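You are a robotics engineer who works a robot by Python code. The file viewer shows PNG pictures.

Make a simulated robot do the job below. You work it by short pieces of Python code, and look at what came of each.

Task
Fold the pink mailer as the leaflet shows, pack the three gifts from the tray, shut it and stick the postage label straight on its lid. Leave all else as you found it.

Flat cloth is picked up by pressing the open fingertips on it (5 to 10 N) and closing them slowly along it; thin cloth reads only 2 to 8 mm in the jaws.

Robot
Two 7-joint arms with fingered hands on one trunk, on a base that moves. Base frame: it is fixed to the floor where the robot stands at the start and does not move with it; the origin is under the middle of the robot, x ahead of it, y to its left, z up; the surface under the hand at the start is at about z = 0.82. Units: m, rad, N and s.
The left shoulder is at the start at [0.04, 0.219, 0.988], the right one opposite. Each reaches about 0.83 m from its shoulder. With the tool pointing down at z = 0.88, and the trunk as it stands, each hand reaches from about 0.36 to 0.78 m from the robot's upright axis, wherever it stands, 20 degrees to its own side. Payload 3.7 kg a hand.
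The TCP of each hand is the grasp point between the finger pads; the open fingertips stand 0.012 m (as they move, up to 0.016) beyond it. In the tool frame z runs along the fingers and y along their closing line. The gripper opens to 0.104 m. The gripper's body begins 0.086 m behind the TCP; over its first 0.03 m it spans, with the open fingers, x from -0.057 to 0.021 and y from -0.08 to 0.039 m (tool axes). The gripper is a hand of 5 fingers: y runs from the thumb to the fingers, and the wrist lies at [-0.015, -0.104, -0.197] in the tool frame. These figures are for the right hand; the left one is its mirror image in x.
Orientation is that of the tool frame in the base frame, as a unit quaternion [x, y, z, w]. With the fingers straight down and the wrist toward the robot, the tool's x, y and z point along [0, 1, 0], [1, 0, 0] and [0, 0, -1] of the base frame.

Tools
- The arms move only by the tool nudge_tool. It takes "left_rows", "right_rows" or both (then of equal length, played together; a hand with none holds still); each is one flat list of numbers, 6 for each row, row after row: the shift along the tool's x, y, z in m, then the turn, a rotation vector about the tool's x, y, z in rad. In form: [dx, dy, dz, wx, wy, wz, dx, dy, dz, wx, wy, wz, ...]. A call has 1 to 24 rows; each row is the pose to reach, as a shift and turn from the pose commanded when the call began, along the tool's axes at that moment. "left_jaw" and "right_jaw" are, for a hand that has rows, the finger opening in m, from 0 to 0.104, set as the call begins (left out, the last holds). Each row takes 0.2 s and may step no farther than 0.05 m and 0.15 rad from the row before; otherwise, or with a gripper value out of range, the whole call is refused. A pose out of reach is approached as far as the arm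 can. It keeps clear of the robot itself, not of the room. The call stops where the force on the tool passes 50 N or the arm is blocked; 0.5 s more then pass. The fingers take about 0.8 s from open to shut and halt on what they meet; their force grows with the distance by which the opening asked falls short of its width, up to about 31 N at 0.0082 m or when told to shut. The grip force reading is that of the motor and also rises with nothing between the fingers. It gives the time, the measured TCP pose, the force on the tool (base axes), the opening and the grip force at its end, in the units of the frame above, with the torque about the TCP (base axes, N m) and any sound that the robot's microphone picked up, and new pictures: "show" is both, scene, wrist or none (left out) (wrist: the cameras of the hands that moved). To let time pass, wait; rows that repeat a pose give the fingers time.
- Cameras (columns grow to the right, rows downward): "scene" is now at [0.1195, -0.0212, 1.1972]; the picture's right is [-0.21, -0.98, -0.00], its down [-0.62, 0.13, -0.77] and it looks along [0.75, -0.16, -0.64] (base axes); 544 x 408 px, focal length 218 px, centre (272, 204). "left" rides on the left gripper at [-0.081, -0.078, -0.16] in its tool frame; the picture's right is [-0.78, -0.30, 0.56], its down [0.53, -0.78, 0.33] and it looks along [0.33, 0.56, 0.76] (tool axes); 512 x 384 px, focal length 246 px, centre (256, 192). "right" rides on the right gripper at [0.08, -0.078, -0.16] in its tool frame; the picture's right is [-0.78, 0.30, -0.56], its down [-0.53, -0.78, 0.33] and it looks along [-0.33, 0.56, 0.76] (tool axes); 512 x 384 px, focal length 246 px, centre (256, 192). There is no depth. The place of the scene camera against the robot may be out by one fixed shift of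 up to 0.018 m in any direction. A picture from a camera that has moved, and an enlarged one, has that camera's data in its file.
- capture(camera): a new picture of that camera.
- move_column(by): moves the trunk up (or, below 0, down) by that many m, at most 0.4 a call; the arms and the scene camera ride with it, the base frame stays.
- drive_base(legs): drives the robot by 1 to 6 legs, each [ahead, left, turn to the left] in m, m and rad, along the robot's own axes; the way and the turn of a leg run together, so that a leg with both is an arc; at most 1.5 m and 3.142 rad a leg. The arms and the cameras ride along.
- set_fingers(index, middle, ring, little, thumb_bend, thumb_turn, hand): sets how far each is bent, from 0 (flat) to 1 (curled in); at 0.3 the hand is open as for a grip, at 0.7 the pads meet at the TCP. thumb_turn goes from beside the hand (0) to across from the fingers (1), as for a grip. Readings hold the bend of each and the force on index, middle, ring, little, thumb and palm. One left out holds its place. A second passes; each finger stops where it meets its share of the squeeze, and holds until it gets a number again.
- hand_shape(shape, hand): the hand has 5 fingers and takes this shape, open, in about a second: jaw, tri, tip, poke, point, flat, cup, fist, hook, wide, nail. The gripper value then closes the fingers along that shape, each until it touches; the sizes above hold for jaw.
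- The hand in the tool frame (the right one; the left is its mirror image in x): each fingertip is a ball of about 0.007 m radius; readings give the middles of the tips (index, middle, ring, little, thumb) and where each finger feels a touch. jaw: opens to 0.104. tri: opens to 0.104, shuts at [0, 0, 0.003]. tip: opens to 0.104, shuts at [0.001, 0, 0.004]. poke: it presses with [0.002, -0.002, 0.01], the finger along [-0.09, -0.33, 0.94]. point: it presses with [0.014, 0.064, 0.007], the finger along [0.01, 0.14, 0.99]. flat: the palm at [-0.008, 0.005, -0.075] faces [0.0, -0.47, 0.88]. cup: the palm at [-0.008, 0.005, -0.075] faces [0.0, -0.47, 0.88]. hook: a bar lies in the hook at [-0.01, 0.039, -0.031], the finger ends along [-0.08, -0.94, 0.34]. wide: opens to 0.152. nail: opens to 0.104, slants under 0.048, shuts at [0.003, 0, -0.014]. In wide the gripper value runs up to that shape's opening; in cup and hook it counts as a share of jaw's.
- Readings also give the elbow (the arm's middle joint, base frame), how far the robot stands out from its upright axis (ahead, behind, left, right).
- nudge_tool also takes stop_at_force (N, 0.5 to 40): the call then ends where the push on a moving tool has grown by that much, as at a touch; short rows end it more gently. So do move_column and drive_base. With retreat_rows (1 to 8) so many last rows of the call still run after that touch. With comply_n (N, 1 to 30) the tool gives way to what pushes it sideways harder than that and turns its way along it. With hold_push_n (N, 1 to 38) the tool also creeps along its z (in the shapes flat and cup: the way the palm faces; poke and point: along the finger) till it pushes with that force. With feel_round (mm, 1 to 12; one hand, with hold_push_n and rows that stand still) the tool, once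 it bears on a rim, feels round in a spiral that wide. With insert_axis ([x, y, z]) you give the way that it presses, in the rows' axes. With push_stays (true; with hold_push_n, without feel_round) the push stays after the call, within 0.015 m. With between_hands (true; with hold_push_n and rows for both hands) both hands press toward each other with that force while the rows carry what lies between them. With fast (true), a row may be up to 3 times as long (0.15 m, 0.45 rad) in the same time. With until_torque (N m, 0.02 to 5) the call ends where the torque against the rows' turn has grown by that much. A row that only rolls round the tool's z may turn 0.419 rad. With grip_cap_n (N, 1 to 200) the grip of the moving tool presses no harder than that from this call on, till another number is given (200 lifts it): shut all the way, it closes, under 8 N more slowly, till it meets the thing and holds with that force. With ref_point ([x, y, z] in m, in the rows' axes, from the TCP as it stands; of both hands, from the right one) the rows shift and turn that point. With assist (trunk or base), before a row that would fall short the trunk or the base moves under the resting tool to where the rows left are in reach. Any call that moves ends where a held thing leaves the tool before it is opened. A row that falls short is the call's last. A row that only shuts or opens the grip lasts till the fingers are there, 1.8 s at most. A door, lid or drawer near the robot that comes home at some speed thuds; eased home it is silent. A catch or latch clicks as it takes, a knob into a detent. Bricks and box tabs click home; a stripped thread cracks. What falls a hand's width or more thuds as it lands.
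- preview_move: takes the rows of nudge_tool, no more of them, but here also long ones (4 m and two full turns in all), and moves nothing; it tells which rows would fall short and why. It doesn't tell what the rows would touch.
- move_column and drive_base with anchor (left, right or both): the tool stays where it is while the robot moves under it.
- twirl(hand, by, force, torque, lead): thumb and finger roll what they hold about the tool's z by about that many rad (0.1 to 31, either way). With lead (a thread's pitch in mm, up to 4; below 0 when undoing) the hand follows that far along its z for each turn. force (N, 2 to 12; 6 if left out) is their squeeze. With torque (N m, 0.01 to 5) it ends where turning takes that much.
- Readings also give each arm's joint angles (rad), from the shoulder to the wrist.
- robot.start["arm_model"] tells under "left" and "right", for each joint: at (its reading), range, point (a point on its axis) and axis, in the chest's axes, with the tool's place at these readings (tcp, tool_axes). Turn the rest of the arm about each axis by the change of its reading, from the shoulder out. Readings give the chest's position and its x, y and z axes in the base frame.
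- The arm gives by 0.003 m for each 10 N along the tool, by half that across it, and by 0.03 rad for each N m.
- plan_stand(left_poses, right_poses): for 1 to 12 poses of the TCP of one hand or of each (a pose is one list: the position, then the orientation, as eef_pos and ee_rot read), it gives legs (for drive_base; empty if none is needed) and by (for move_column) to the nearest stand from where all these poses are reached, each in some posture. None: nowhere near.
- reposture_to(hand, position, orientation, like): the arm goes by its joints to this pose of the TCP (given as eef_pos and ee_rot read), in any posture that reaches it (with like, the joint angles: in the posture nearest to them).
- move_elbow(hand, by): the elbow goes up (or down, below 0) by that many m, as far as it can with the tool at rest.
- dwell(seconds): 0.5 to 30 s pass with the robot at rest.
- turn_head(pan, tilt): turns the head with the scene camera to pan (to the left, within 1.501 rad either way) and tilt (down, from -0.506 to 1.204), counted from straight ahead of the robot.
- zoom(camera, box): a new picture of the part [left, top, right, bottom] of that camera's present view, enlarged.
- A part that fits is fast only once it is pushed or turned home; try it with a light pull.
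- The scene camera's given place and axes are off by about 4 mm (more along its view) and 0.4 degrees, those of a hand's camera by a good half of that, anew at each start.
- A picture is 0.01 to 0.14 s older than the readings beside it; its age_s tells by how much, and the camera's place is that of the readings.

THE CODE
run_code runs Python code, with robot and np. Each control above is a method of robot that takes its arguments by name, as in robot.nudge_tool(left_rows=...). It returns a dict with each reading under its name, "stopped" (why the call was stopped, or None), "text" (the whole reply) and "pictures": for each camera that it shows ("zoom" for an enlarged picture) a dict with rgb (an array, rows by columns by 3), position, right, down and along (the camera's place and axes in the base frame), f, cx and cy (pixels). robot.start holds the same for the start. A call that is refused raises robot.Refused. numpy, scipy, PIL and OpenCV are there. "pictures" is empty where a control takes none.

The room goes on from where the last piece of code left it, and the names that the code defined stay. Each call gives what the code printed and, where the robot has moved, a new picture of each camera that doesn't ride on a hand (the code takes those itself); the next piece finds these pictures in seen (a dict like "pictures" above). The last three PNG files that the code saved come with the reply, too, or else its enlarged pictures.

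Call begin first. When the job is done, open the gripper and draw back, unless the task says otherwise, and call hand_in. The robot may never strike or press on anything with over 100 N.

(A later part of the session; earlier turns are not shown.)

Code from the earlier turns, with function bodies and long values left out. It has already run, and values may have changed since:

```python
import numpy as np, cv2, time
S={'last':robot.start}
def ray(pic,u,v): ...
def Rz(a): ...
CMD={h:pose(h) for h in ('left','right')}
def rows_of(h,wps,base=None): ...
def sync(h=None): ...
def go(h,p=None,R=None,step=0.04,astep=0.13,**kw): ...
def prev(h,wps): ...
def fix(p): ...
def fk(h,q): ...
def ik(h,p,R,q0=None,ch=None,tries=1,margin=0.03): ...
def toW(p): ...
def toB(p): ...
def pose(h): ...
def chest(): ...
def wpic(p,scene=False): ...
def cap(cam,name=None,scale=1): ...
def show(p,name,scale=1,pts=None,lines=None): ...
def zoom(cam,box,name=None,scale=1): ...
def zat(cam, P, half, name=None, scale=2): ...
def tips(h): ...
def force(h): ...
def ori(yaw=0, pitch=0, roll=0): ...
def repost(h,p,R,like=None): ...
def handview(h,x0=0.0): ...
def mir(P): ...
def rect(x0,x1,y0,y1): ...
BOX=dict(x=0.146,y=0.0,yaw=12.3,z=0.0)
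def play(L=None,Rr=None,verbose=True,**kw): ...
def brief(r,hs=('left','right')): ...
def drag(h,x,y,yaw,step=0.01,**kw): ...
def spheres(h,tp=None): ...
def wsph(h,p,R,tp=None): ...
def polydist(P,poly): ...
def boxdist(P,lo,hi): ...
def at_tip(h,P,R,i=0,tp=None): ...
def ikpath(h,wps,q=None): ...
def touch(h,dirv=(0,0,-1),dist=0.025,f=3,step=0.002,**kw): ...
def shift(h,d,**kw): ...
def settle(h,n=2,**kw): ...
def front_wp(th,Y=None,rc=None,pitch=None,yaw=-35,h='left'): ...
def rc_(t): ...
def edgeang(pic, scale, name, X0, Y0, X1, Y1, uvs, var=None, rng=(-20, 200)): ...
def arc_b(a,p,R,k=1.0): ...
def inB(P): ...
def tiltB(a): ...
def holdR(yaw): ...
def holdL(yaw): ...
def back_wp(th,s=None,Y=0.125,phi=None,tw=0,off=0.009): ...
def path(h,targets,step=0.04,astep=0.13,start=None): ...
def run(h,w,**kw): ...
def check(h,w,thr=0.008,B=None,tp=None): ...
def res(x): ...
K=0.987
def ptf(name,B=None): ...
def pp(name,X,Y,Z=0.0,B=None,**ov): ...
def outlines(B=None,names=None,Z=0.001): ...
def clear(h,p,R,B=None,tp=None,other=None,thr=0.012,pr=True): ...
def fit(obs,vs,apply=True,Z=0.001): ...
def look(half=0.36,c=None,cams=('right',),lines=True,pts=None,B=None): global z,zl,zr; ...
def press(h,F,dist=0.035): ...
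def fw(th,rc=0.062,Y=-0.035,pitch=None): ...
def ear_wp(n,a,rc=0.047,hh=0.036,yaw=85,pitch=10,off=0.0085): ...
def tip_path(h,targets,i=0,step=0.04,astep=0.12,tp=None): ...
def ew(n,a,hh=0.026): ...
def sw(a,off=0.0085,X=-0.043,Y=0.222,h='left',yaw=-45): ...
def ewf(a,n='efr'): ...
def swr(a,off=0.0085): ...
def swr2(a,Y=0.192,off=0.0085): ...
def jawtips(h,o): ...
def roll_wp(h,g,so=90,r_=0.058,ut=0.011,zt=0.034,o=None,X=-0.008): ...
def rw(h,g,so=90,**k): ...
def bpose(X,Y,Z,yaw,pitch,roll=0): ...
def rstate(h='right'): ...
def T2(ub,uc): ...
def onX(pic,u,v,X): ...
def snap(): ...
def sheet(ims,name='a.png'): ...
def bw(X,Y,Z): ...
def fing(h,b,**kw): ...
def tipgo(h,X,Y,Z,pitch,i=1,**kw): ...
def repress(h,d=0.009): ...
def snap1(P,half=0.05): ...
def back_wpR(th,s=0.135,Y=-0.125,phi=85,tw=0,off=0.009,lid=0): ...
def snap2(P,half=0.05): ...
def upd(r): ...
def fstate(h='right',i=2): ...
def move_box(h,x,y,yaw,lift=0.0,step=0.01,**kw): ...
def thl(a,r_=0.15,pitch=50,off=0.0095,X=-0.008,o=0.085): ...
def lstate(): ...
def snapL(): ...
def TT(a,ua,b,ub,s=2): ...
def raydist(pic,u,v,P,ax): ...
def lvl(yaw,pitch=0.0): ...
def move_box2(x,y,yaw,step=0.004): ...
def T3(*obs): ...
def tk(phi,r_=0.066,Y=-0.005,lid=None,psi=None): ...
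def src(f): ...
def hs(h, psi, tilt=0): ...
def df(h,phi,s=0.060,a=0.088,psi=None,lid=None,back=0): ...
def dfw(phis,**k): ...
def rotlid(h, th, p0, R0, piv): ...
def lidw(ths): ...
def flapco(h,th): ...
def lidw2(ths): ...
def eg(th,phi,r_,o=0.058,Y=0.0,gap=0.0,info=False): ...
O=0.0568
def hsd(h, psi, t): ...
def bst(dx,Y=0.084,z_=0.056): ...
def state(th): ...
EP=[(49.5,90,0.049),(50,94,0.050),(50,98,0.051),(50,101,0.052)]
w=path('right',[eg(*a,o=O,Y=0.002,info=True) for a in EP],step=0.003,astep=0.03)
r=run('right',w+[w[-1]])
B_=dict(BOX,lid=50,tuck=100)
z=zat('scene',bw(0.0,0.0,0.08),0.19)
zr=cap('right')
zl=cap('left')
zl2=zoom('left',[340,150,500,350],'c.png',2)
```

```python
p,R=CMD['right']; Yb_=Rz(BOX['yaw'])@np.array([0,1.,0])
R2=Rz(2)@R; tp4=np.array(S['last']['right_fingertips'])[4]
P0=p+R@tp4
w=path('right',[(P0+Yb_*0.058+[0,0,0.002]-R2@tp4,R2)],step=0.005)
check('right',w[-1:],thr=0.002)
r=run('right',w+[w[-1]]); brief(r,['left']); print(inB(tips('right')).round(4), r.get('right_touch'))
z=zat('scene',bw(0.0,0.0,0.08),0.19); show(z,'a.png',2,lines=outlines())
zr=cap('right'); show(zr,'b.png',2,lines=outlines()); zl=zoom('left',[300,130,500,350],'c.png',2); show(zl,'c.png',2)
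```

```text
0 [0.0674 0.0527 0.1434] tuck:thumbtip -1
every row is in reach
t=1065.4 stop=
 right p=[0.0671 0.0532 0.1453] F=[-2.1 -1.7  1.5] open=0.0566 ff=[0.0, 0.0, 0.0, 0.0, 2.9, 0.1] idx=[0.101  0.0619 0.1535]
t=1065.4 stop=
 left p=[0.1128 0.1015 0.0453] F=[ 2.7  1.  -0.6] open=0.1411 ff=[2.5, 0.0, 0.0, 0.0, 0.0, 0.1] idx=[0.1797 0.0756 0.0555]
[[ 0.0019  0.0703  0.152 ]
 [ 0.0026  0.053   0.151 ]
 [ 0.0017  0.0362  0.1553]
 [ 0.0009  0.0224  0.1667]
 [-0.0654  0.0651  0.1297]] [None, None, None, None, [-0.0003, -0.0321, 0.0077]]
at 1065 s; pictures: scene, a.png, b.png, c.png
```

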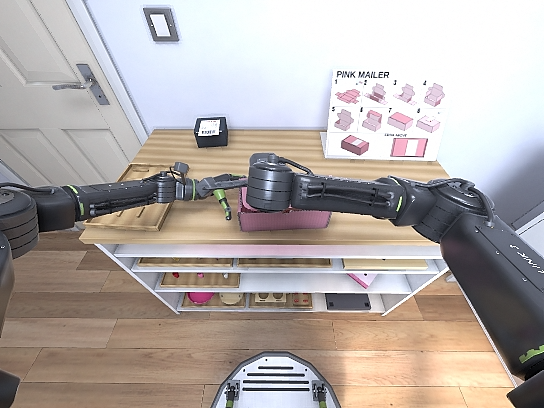

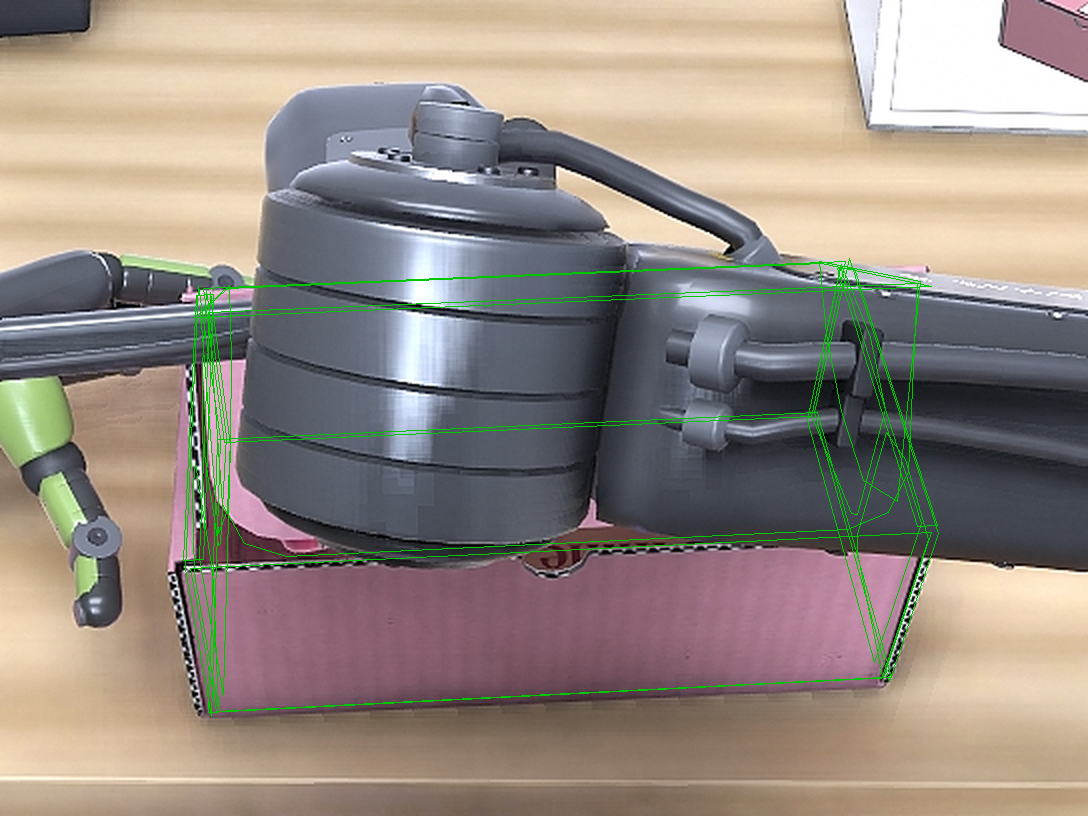

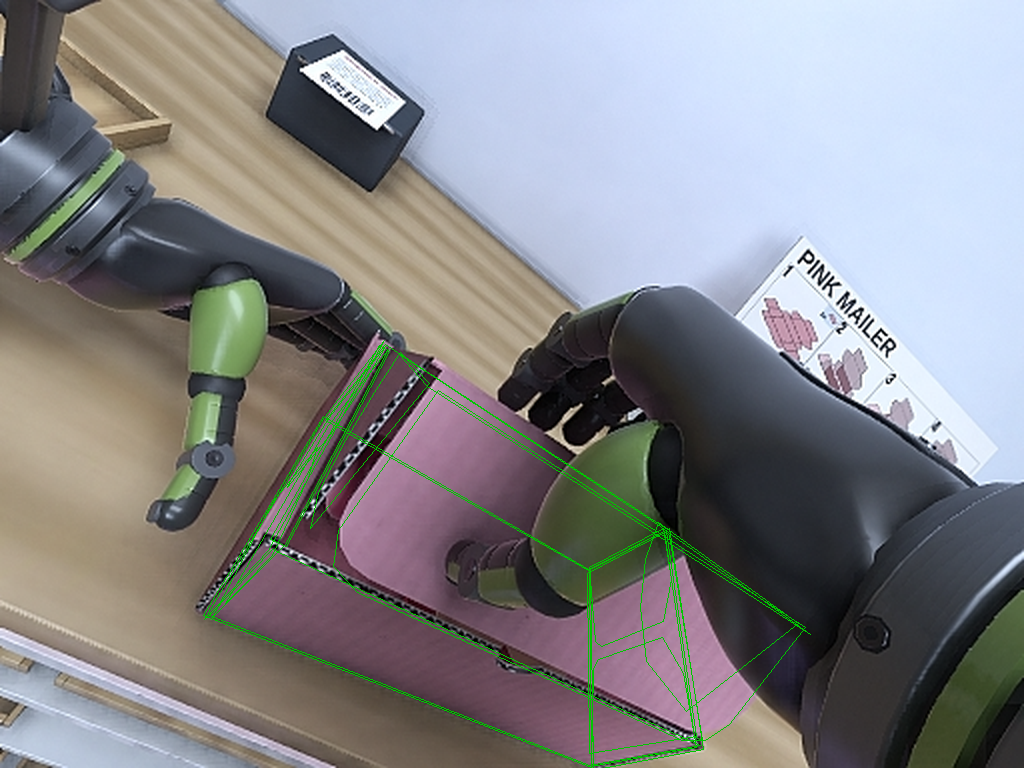

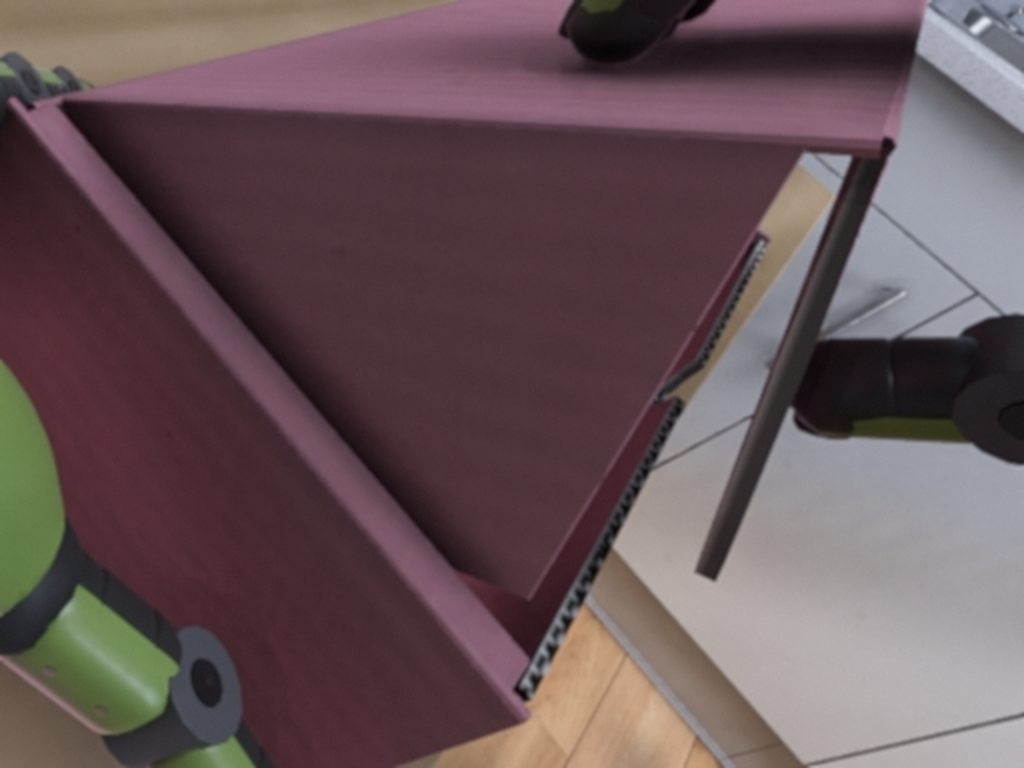

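```python
BOX.update(y=-0.006,yaw=3.8,lid=51.5)
state(51.5)
EP=[(51.5,98,0.045),(51.5,101,0.045),(51.5,104,0.045)]
w=path('right',[eg(*a,o=O,Y=0.062,info=True) for a in EP],step=0.002,astep=0.03); print(len(w))
r=run('right',w+[w[-1]]); brief(r,['left']); print(inB(tips('right')).round(4), r.get('right_touch'),r.get('left_touch')); state(51.5)
z=zat('scene',bw(0.0,0.0,0.08),0.19); show(z,'a.png',2,lines=outlines(names=['f','base']))
zr=zat('right',bw(-0.05,0.06,0.1),0.1); show(zr,'b.png',2); zl=zoom('left',[300,130,500,350],'c.png',2)
```

```text
th 51.5 phi 94.2 r 0.0477 tip [-0.0763  0.1001] finger gap [0.0032 0.0029]
th 52 phi 98 r 0.045 d 0.045 pitch 10.7 tip [-0.0719  0.0972] thumb [-0.062   0.1298] fing [0.0085 0.1421]
th 52 phi 101 r 0.045 d 0.047 pitch 10.7 tip [-0.0684  0.0952] thumb [-0.0602  0.1282] fing [0.0103 0.1406]
th 52 phi 104 r 0.045 d 0.049 pitch 10.7 tip [-0.0647  0.0933] thumb [-0.0583  0.1268] fing [0.0123 0.139 ]
9
t=1067.9 stop=
 right p=[0.0757 0.0561 0.1405] F=[-2.8 -1.9  3.3] open=0.0558 ff=[1.0, 0.9, 0.1, 0.0, 3.3, 0.0] idx=[0.1104 0.0648 0.1442]
t=1067.9 stop=
 left p=[0.1129 0.1009 0.0465] F=[ 1.6 -0.2  0.3] open=0.1437 ff=[1.3, 0.0, 0.0, 0.1, 0.0, 0.0] idx=[0.184  0.0756 0.0566]
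[[ 0.011   0.0703  0.1427]
 [ 0.0106  0.0543  0.1415]
 [ 0.0113  0.0362  0.1459]
 [ 0.012   0.0223  0.1573]
 [-0.0591  0.0634  0.1299]] [[0.0059, 0.0314, 0.0081], [-0.0101, 0.0301, 0.0071], None, None, [-0.0005, -0.0303, 0.0069]] [[-0.0117, 0.0402, -0.0495], None, None, None, None]
th 51.5 phi 101.2 r 0.0430 tip [-0.0681  0.095 ] finger gap [0.002  0.0009]
at 1068 s; pictures: scene, a.png, b.png, c.png
```

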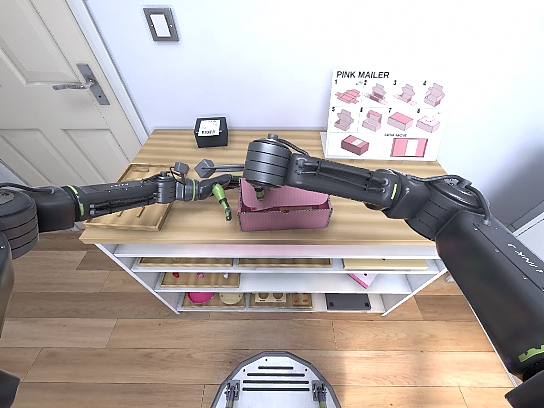

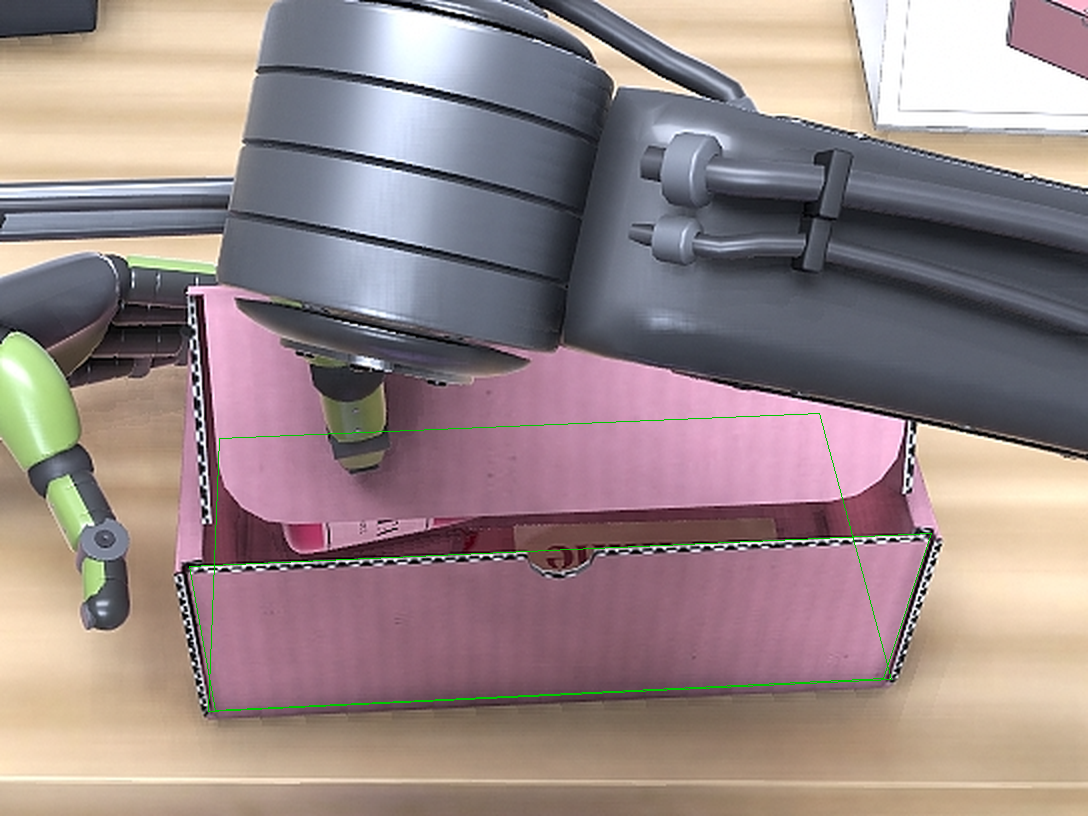

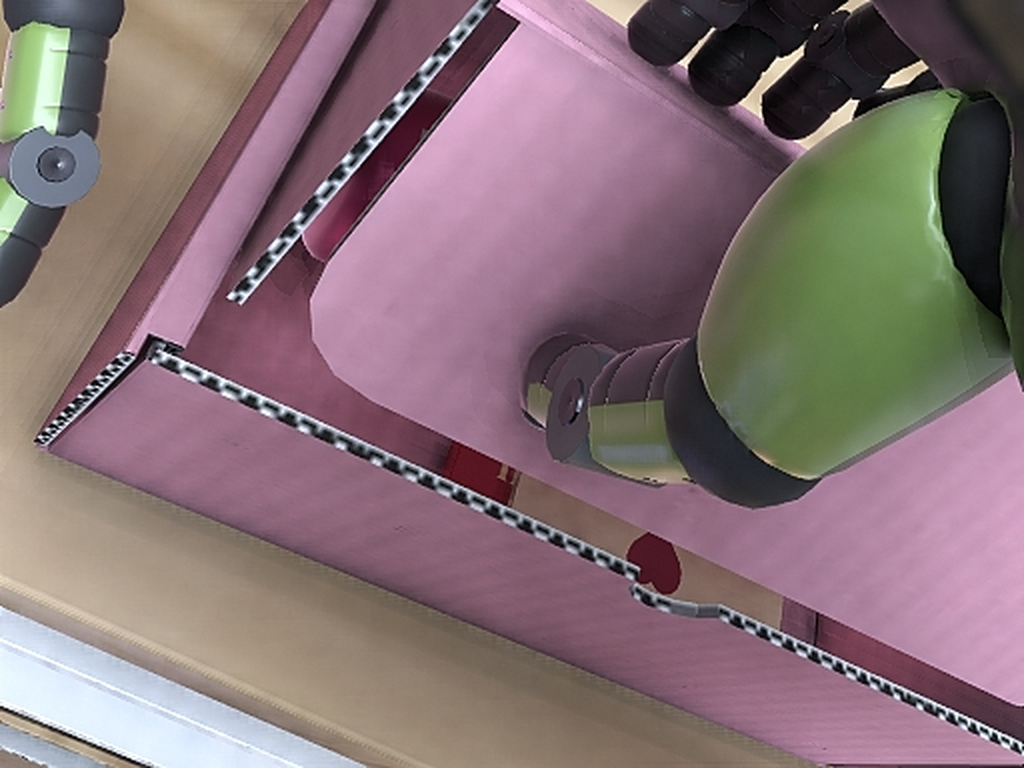

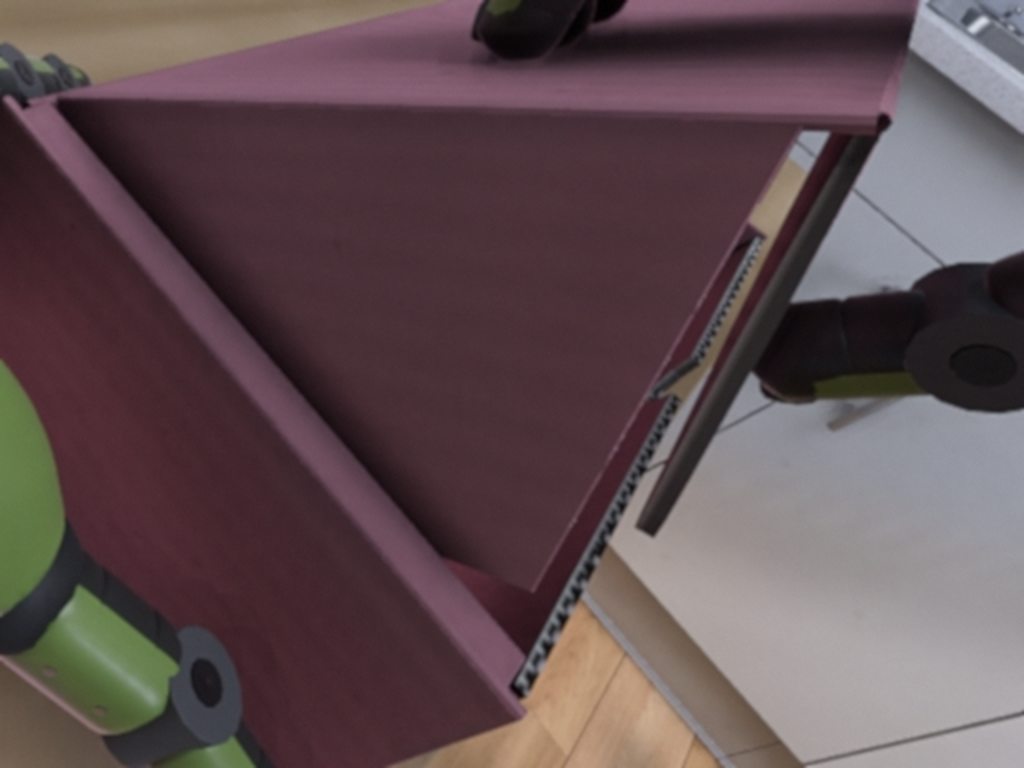

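```python
def edgeXZ(obs):
    # lines along the box's Y seen in several pictures -> (X,z) in the box frame
    A=[];b=[]
    Rb,tb=ptf('base')
    for pic,u,v in obs:
        o,d=ray(pic,u/2,v/2); o=Rb.T@(o-tb); d=Rb.T@d; n=np.array([-d[2],d[0]]); n/=np.linalg.norm(n); A.append(n); b.append(n@o[[0,2]])
    x,*_=np.linalg.lstsq(np.array(A),np.array(b),rcond=None); return x.round(4),(np.array(A)@x-b).round(4)
print('tip',edgeXZ([(z,400,517),(zr,450,443),(zl,648,531)]),'wall',edgeXZ([(z,400,560),(zr,420,475),(zl,565,607)]))
EP=[(52,106,0.045),(52.5,108,0.045),(53,109.5,0.045)]
w=path('right',[eg(*a,o=O,Y=0.062,info=True) for a in EP],step=0.002,astep=0.03); print(len(w))
r=run('right',w+[w[-1]]); brief(r,['left']); print(inB(tips('right')).round(4), r.get('right_touch'),r.get('left_touch')); state(52)
z=zat('scene',bw(0.0,0.0,0.08),0.19); show(z,'a.png',2,lines=outlines(names=['f','base']))
zr=zat('right',bw(-0.05,0.06,0.1),0.1); show(zr,'b.png',2); zl=zoom('left',[300,130,500,350],'c.png',2)
```

```text
tip (array([-0.0639,  0.0987]), array([-0.0005,  0.0006, -0.0002])) wall (array([-0.0661,  0.0809]), array([ 0.0001, -0.0001,  0.0001]))
th 52 phi 106 r 0.045 d 0.051 pitch 11.0 tip [-0.0623  0.0911] thumb [-0.0573  0.1248] fing [0.0131 0.1375]
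th 52 phi 108 r 0.045 d 0.053 pitch 11.3 tip [-0.0599  0.0889] thumb [-0.0564  0.1228] fing [0.0141 0.1359]
th 53 phi 110 r 0.045 d 0.054 pitch 11.6 tip [-0.058   0.0872] thumb [-0.0557  0.1211] fing [0.0147 0.1345]
4
t=1069.4 stop=
 right p=[0.0784 0.0556 0.1359] F=[-2.6 -1.7  4. ] open=0.0555 ff=[1.0, 0.8, 0.0, 0.0, 3.5, 0.0] idx=[0.1131 0.0642 0.1398]
t=1069.4 stop=
 left p=[0.113  0.101  0.0467] F=[ 0.6 -1.3  1.2] open=0.1463 ff=[0.7, 0.0, 0.0, 0.0, 0.0, 0.0] idx=[0.1871 0.079  0.0535]
[[ 0.0137  0.0695  0.1383]
 [ 0.0134  0.0523  0.1369]
 [ 0.0138  0.0353  0.1415]
 [ 0.0144  0.0215  0.1529]
 [-0.0551  0.0627  0.1241]] [[0.0061, 0.0307, 0.0078], [-0.0108, 0.03, 0.0076], None, None, [0.0, -0.0295, 0.0065]] [[-0.0118, 0.0404, -0.0483], None, None, None, None]
th 52.0 phi 109.0 r 0.0443 tip [-0.0585  0.0896] finger gap [ 0.001  -0.0002]
at 1069 s; pictures: scene, a.png, b.png, c.png
```

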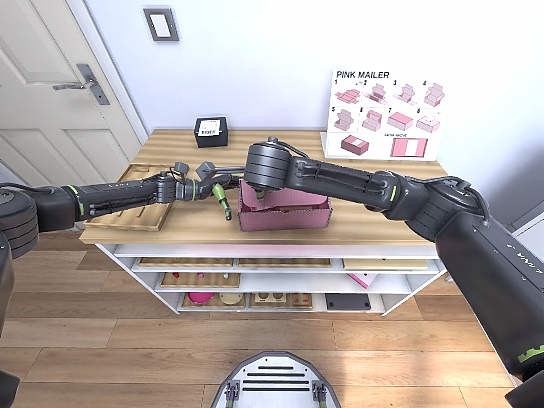

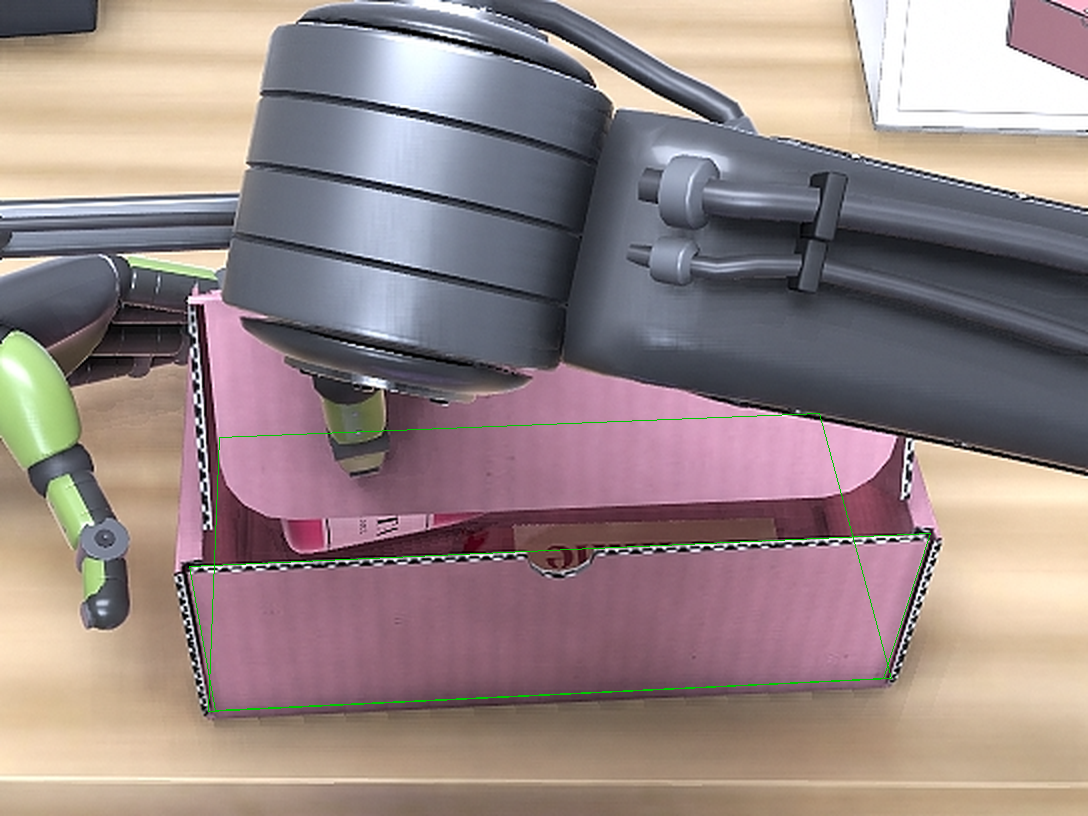

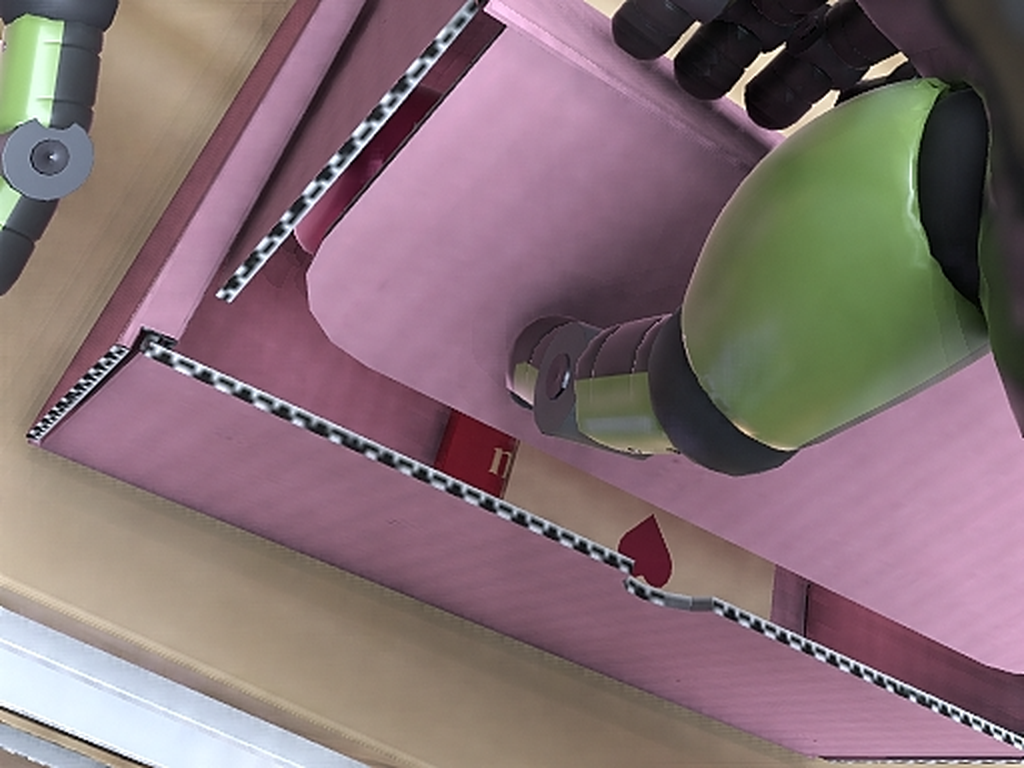

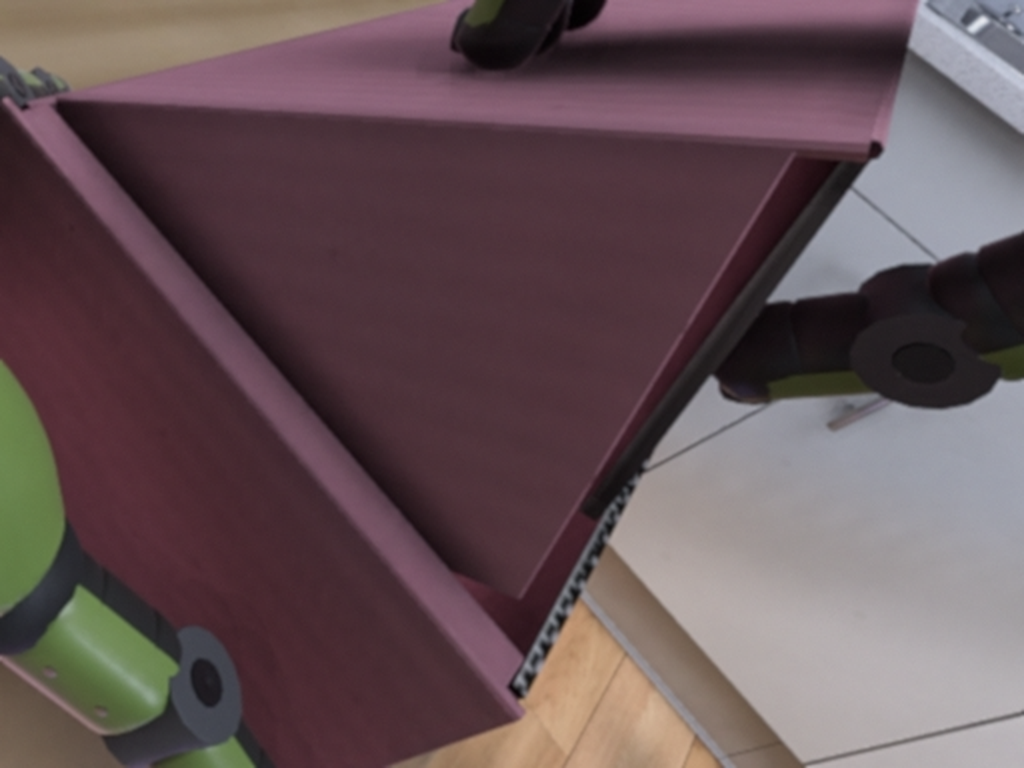

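```python
EP=[(55,109,0.045),(57,108,0.045),(59,107,0.044),(61,106,0.043),(63,104.5,0.042),(65,103,0.041)]
w=path('right',[eg(*a,o=O,Y=0.058,info=True) for a in EP],step=0.003,astep=0.03); print(len(w))
print(clear('right',*w[-1],B=dict(BOX,lid=65,tuck=103),pr=False))
n=len(w)//2
r=run('right',w[:n]+[w[n-1]]); brief(r,['left'])
if not r['bad'] and np.linalg.norm(force('right'))<9:
    r=run('right',w[n:]+[w[-1]]); brief(r,['left'])
print(inB(tips('right')).round(4), r.get('right_touch'),r.get('left_touch')); state(64)
z=zat('scene',bw(0.0,0.0,0.08),0.19); show(z,'a.png',2,lines=outlines(names=['f','base']))
zr=zat('right',bw(-0.05,0.06,0.1),0.12); show(zr,'b.png',2); zl=zoom('left',[300,130,500,350],'c.png',2)
```

```text
th 55 phi 109 r 0.045 d 0.054 pitch 13.7 tip [-0.0587  0.0829] thumb [-0.0573  0.117 ] fing [0.0125 0.1329]
th 57 phi 108 r 0.045 d 0.053 pitch 15.8 tip [-0.06    0.0789] thumb [-0.0591  0.113 ] fing [0.01   0.1315]
th 59 phi 107 r 0.044 d 0.053 pitch 16.8 tip [-0.0611  0.0748] thumb [-0.0606  0.1098] fing [0.0082 0.1295]
th 61 phi 106 r 0.043 d 0.053 pitch 17.7 tip [-0.0621  0.0706] thumb [-0.0619  0.1066] fing [0.0066 0.1274]
th 63 phi 104 r 0.042 d 0.052 pitch 18.7 tip [-0.0636  0.0665] thumb [-0.0635  0.1035] fing [0.0046 0.1255]
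th 65 phi 103 r 0.041 d 0.052 pitch 19.6 tip [-0.0649  0.0624] thumb [-0.065   0.1003] fing [0.0028 0.1234]
12
f:thumbtip 9 lid:middletip -1 tuck:thumbtip -2
t=1071.3 stop=
 right p=[0.0706 0.0522 0.1263] F=[-1.3  0.9  3.4] open=0.0589 ff=[1.2, 1.4, 0.1, 0.0, 2.5, 0.0] idx=[0.1048 0.0608 0.1335]
t=1071.3 stop=
 left p=[0.1128 0.1008 0.0463] F=[-0.  -0.3 -0.4] open=0.1471 ff=[0.5, 0.0, 0.1, 0.0, 0.1, 0.0] idx=[0.1868 0.0758 0.0569]
t=1073.2 stop=
 right p=[0.0682 0.0511 0.1192] F=[0.2 2.  3.3] open=0.0544 ff=[2.8, 2.3, 0.4, 0.0, 2.6, 0.0] idx=[0.1008 0.0599 0.1267]
t=1073.2 stop=
 left p=[0.113  0.1011 0.0462] F=[ 0.1 -0.3 -0.4] open=0.1441 ff=[0.1, 0.0, 0.1, 0.0, 0.0, 0.0] idx=[0.1838 0.0763 0.0561]
[[ 0.0011  0.0659  0.1252]
 [ 0.0021  0.0486  0.1261]
 [-0.0019  0.0312  0.1281]
 [-0.0059  0.0181  0.1404]
 [-0.0643  0.0601  0.1031]] [[0.0063, 0.0302, 0.0079], [-0.013, 0.0325, 0.01], [-0.0281, 0.029, 0.0041], None, [0.0017, -0.0299, 0.005]] None
th 64.0 phi 103.4 r 0.0404 tip [-0.0648  0.0646] finger gap [-0.0005  0.0007]
at 1074 s; pictures: scene, a.png, b.png, c.png
```

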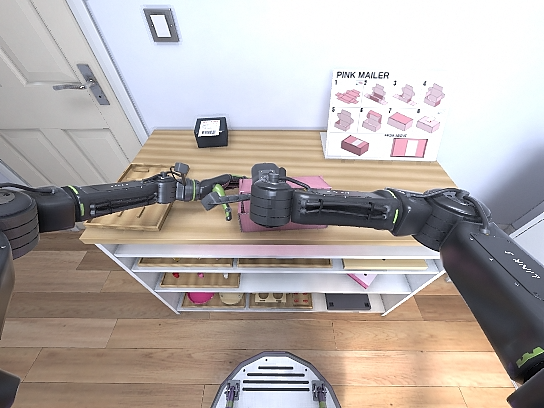

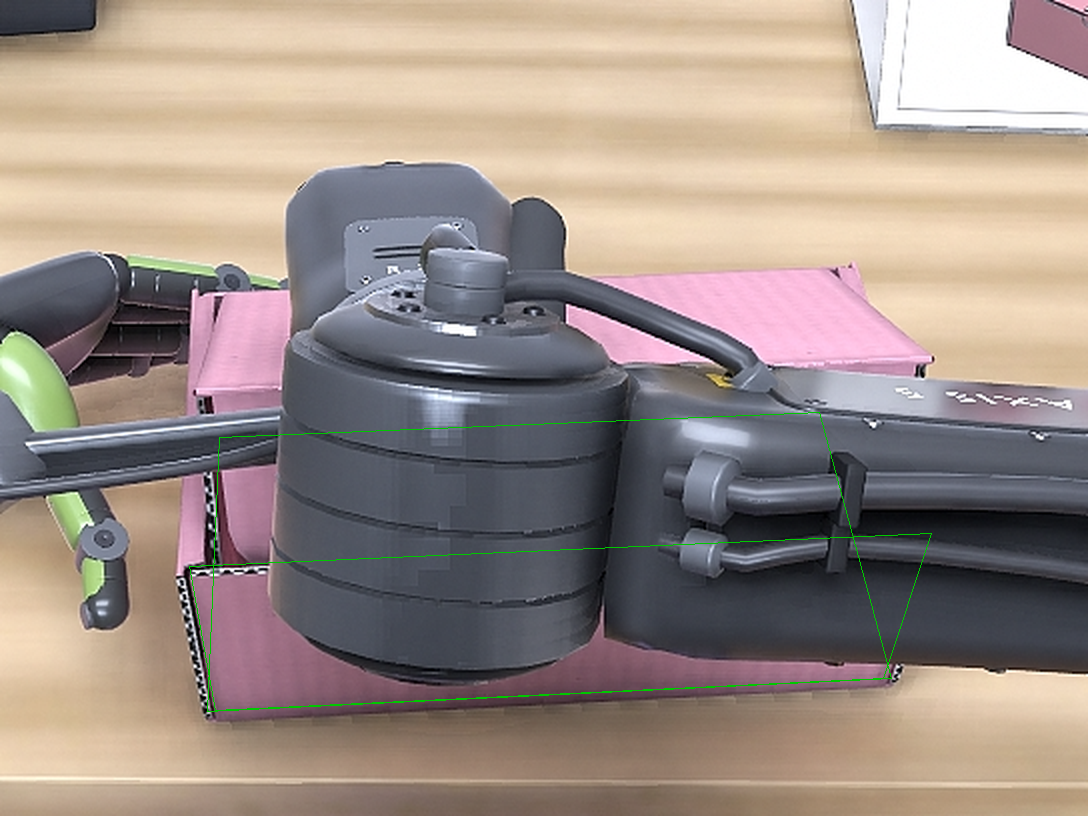

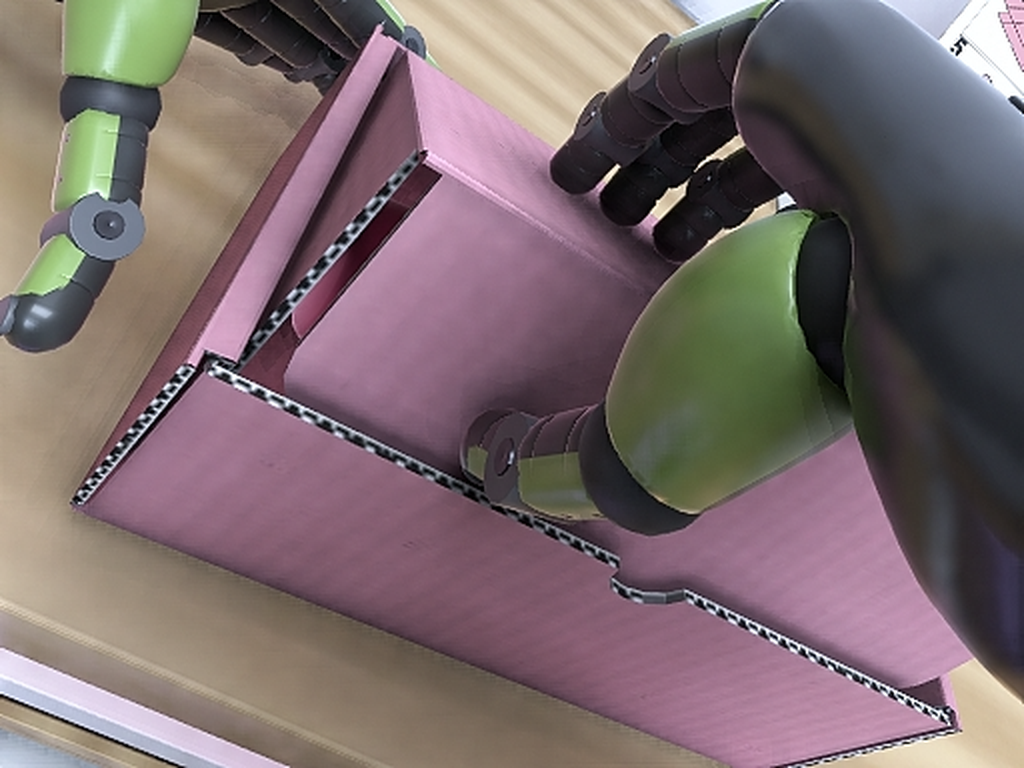

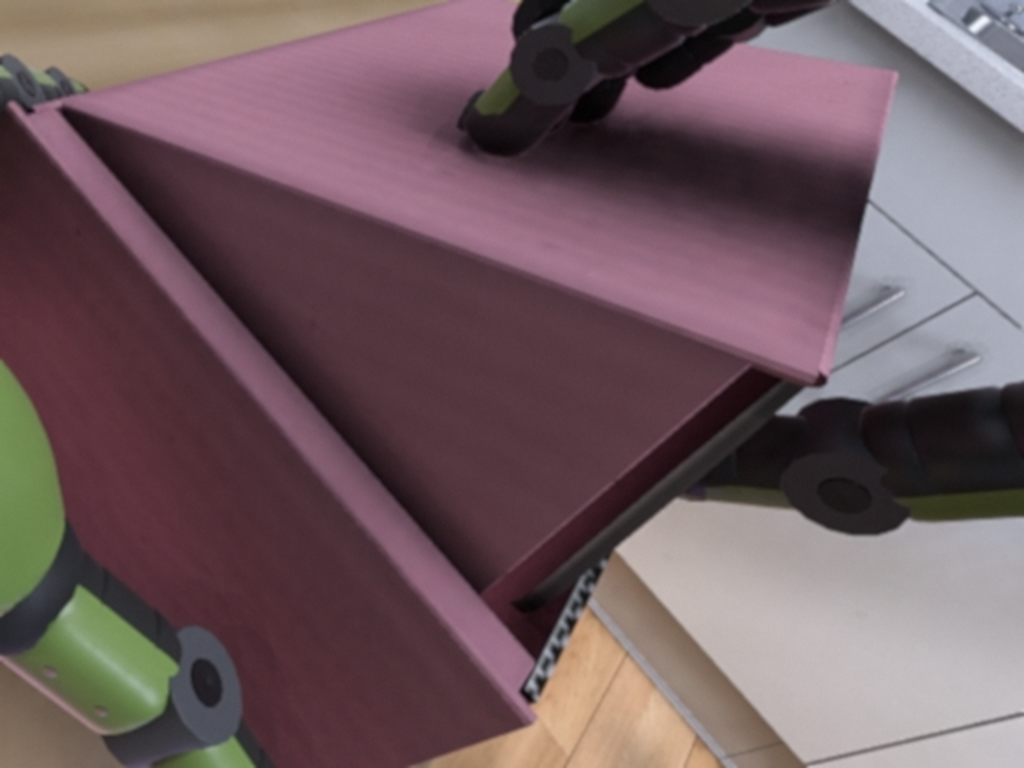

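```python
Rb,tb=ptf('base')
t=np.radians(64); u_=Rb@np.array([-np.sin(t),0,np.cos(t)]); n_=Rb@np.array([np.cos(t),0,np.sin(t)]); Yb_=Rb@np.array([0,1.,0])
p,R=CMD['right']
w=path('right',[(p+u_*0.012+n_*0.002,R),(p+u_*0.028+n_*0.003,R)],step=0.004)
r=run('right',w+[w[-1]]); brief(r,['left']); print(inB(tips('right')).round(4), r.get('right_touch'))
if not r['bad'] and max(r['right_finger forces'])<1.5:
    p,R=CMD['right']; r=go('right',p-Yb_*0.045,R,step=0.008); r=settle('right',1); print(inB(tips('right')).round(4), r.get('right_touch'))
z=zat('scene',bw(0.0,0.0,0.08),0.19); show(z,'a.png',2,lines=outlines(names=['f','base']))
zr=zat('right',bw(-0.05,0.03,0.1),0.15); show(zr,'b.png',2); zl=zoom('left',[300,130,500,350],'c.png',2)
```

```text
! right err 0.0175 0.009
 >> ['stopped in row 5 (right hand): the held thing left the tool; the commanded pose is now the measured one']
t=1075.3 stop=stopped in row 5 (right hand): the held thing left the tool; the comma
 right p=[0.0599 0.0491 0.1233] F=[-0.2  0.1  0.5] open=0.0556 ff=[0.4, 0.3, 0.0, 0.1, 0.0, 0.0] idx=[0.0931 0.0578 0.1308]
t=1075.3 stop=stopped in row 5 (right hand): the held thing left the tool; the comma
 left p=[0.1131 0.1011 0.0463] F=[-0.3 -0.5 -0.1] open=0.1435 ff=[0.3, 0.1, 0.0, 0.0, 0.0, 0.0] idx=[0.1825 0.0761 0.0562]
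[[-0.0067  0.0644  0.1293]
 [-0.0067  0.0474  0.1308]
 [-0.0062  0.0298  0.1335]
 [-0.0097  0.0156  0.1452]
 [-0.0731  0.0574  0.1068]] None
at 1075 s; pictures: scene, a.png, b.png, c.png
```

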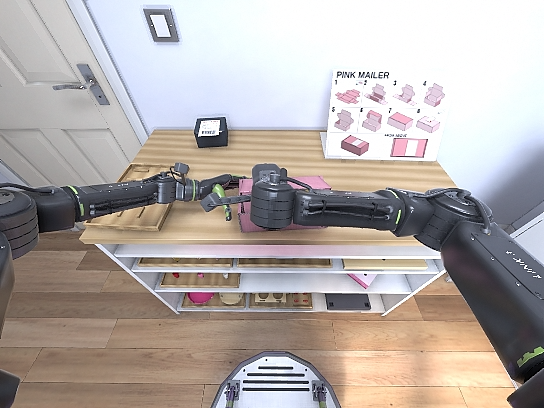

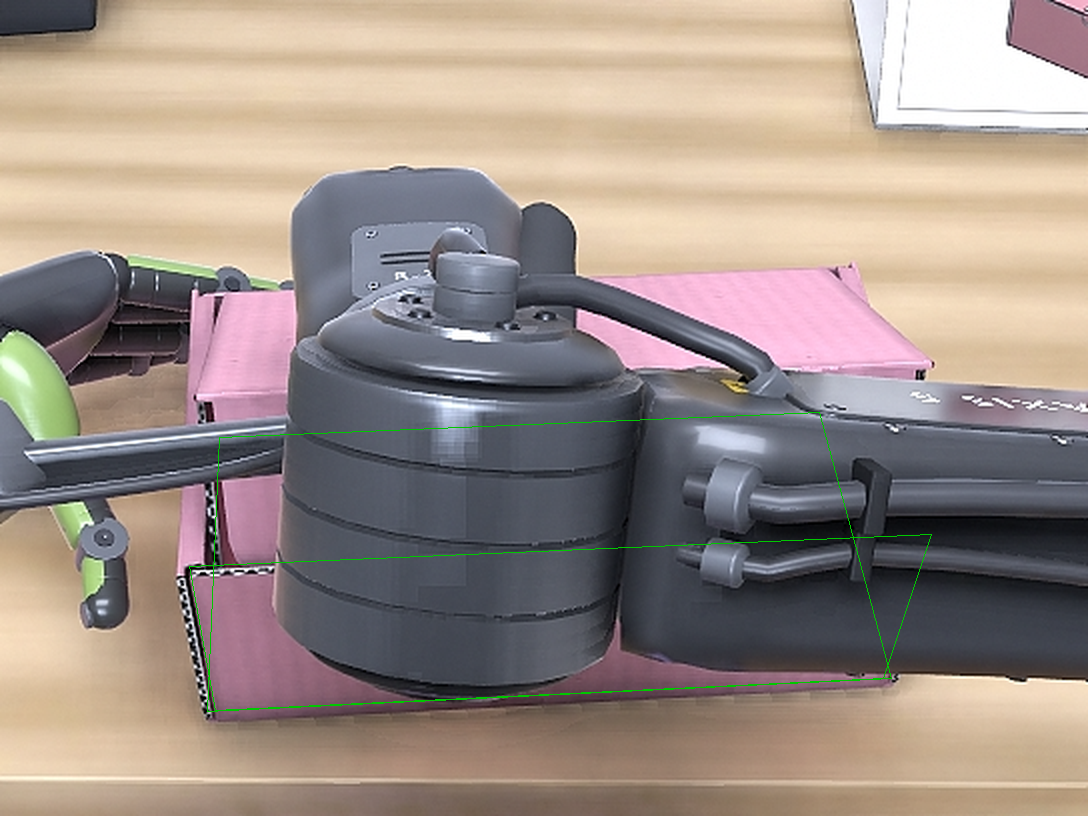

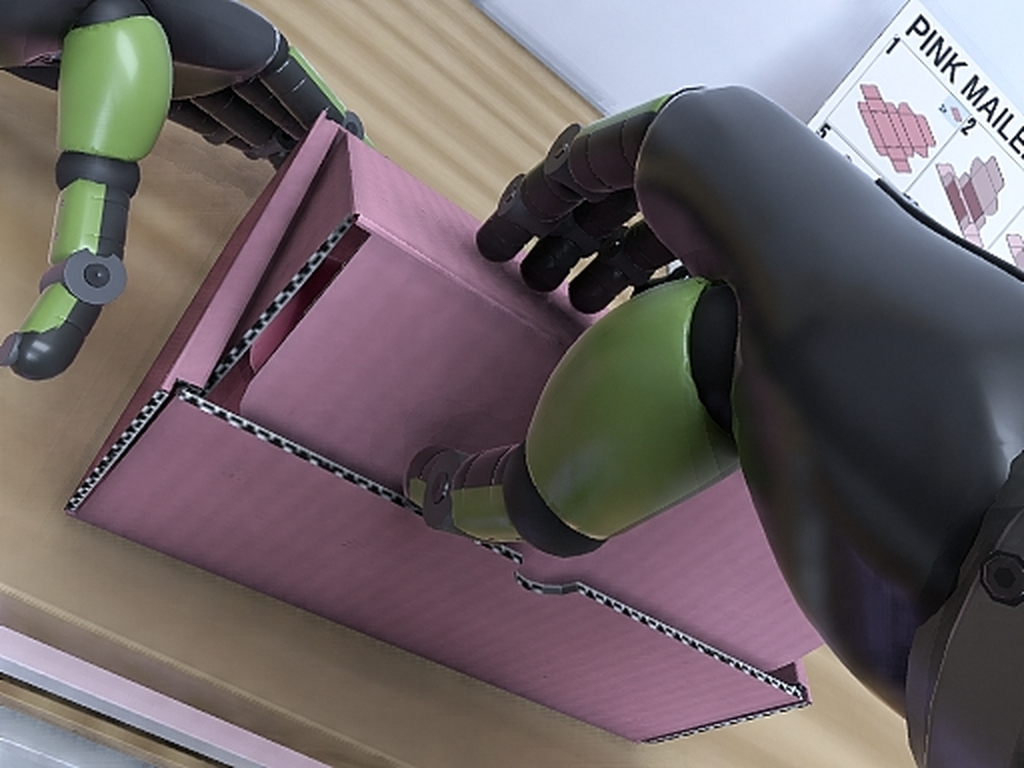

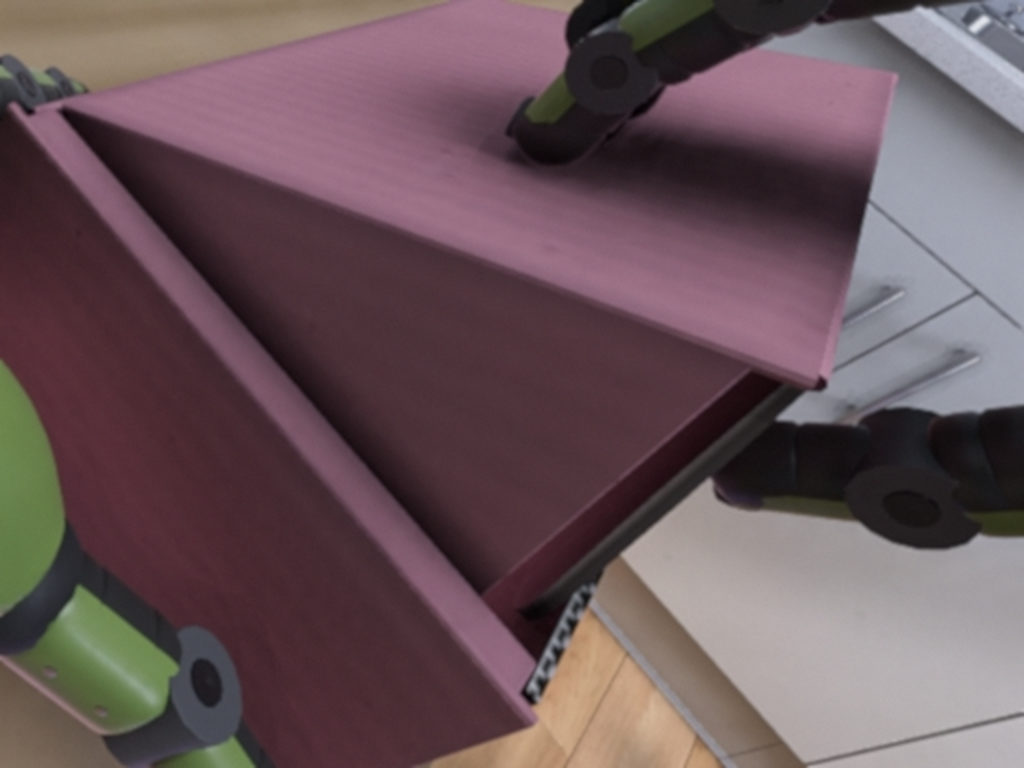

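```python
sync()
tpR=np.array(S['last']['right_fingertips']); tm=(tpR[0]+tpR[1])/2
def lidpress(th,d=0.02,Y=0.008,gap=0.0,pitch=18):
    R=ori(BOX['yaw'],pitch); P=pp('lid',0.281-d/K,Y,-(0.0085+gap),lid=th)
    return P-R@tm,R
print(inB(pp('lid',0.281-0.02,0,-0.0085,lid=64)))
w=path('right',[lidpress(64,0.04,0.055,0.004),lidpress(64,0.02,0.03,0.004),lidpress(64,gap=0.003)],step=0.008)
r=run('right',w+[w[-1]]); print(inB(tips('right')).round(4))
for ths in ([65,67,69,71,73],[75,77,79,81],[83,85,87]):
    if r['bad'] or np.linalg.norm(force('right'))>10: break
    w=[lidpress(t) for t in ths]; r=run('right',w+[w[-1]]); print(inB(tips('right')[[0,1,4]]).round(4).tolist(), r['left_finger forces'])
z=zat('scene',bw(0.0,0.0,0.08),0.19); show(z,'a.png',2,lines=outlines(names=['f','base']))
zr=zat('right',bw(-0.05,0.03,0.08),0.15); show(zr,'b.png',2); zl=zoom('left',[200,110,460,370],'c.png',2)
```

```text
[[-0.0251  0.      0.1391]]
t=1078.3 stop=
 right p=[ 0.0461 -0.0008  0.1355] F=[ 0.6  0.  -0.4] open=0.0556 ff=[0.0, 0.1, 0.0, 0.0, 0.0, 0.0] idx=[0.0796 0.0076 0.1422]
[[-0.0236  0.0152  0.1407]
 [-0.0237 -0.0018  0.1422]
 [-0.0233 -0.0194  0.1449]
 [-0.0265 -0.0335  0.1566]
 [-0.0905  0.0088  0.1198]]
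t=1080.0 stop=
 right p=[ 0.0384 -0.0016  0.1191] F=[1.6 0.3 2.9] open=0.0569 ff=[0.5, 2.3, 0.0, 0.0, 0.1, 0.1] idx=[0.0706 0.0066 0.1272]
[[-0.0325, 0.0148, 0.1257], [-0.0296, -0.0021, 0.1249], [-0.0982, 0.0084, 0.1034]] [0.1, 0.0, 0.1, 0.1, 0.1, 0.1]
t=1081.3 stop=
 right p=[ 0.0327 -0.0008  0.1048] F=[ 1.4 -0.1  2.1] open=0.0563 ff=[0.1, 2.3, 0.1, 0.1, 0.0, 0.0] idx=[0.0667 0.0075 0.1126]
[[-0.0364, 0.016, 0.1111], [-0.0362, -0.0004, 0.1109], [-0.1039, 0.0096, 0.0891]] [0.6, 0.0, 0.0, 0.1, 0.0, 0.0]
t=1082.3 stop=
 right p=[ 0.03   -0.0014  0.0928] F=[1.8 0.  2.4] open=0.0571 ff=[0.2, 2.2, 0.0, 0.0, 0.0, 0.0] idx=[0.064  0.0069 0.1006]
[[-0.0391, 0.0155, 0.0991], [-0.04, -0.0019, 0.0997], [-0.1066, 0.0092, 0.0771]] [0.4, 0.2, 0.1, 0.1, 0.1, 0.1]
at 1082 s; pictures: scene, a.png, b.png, c.png
```

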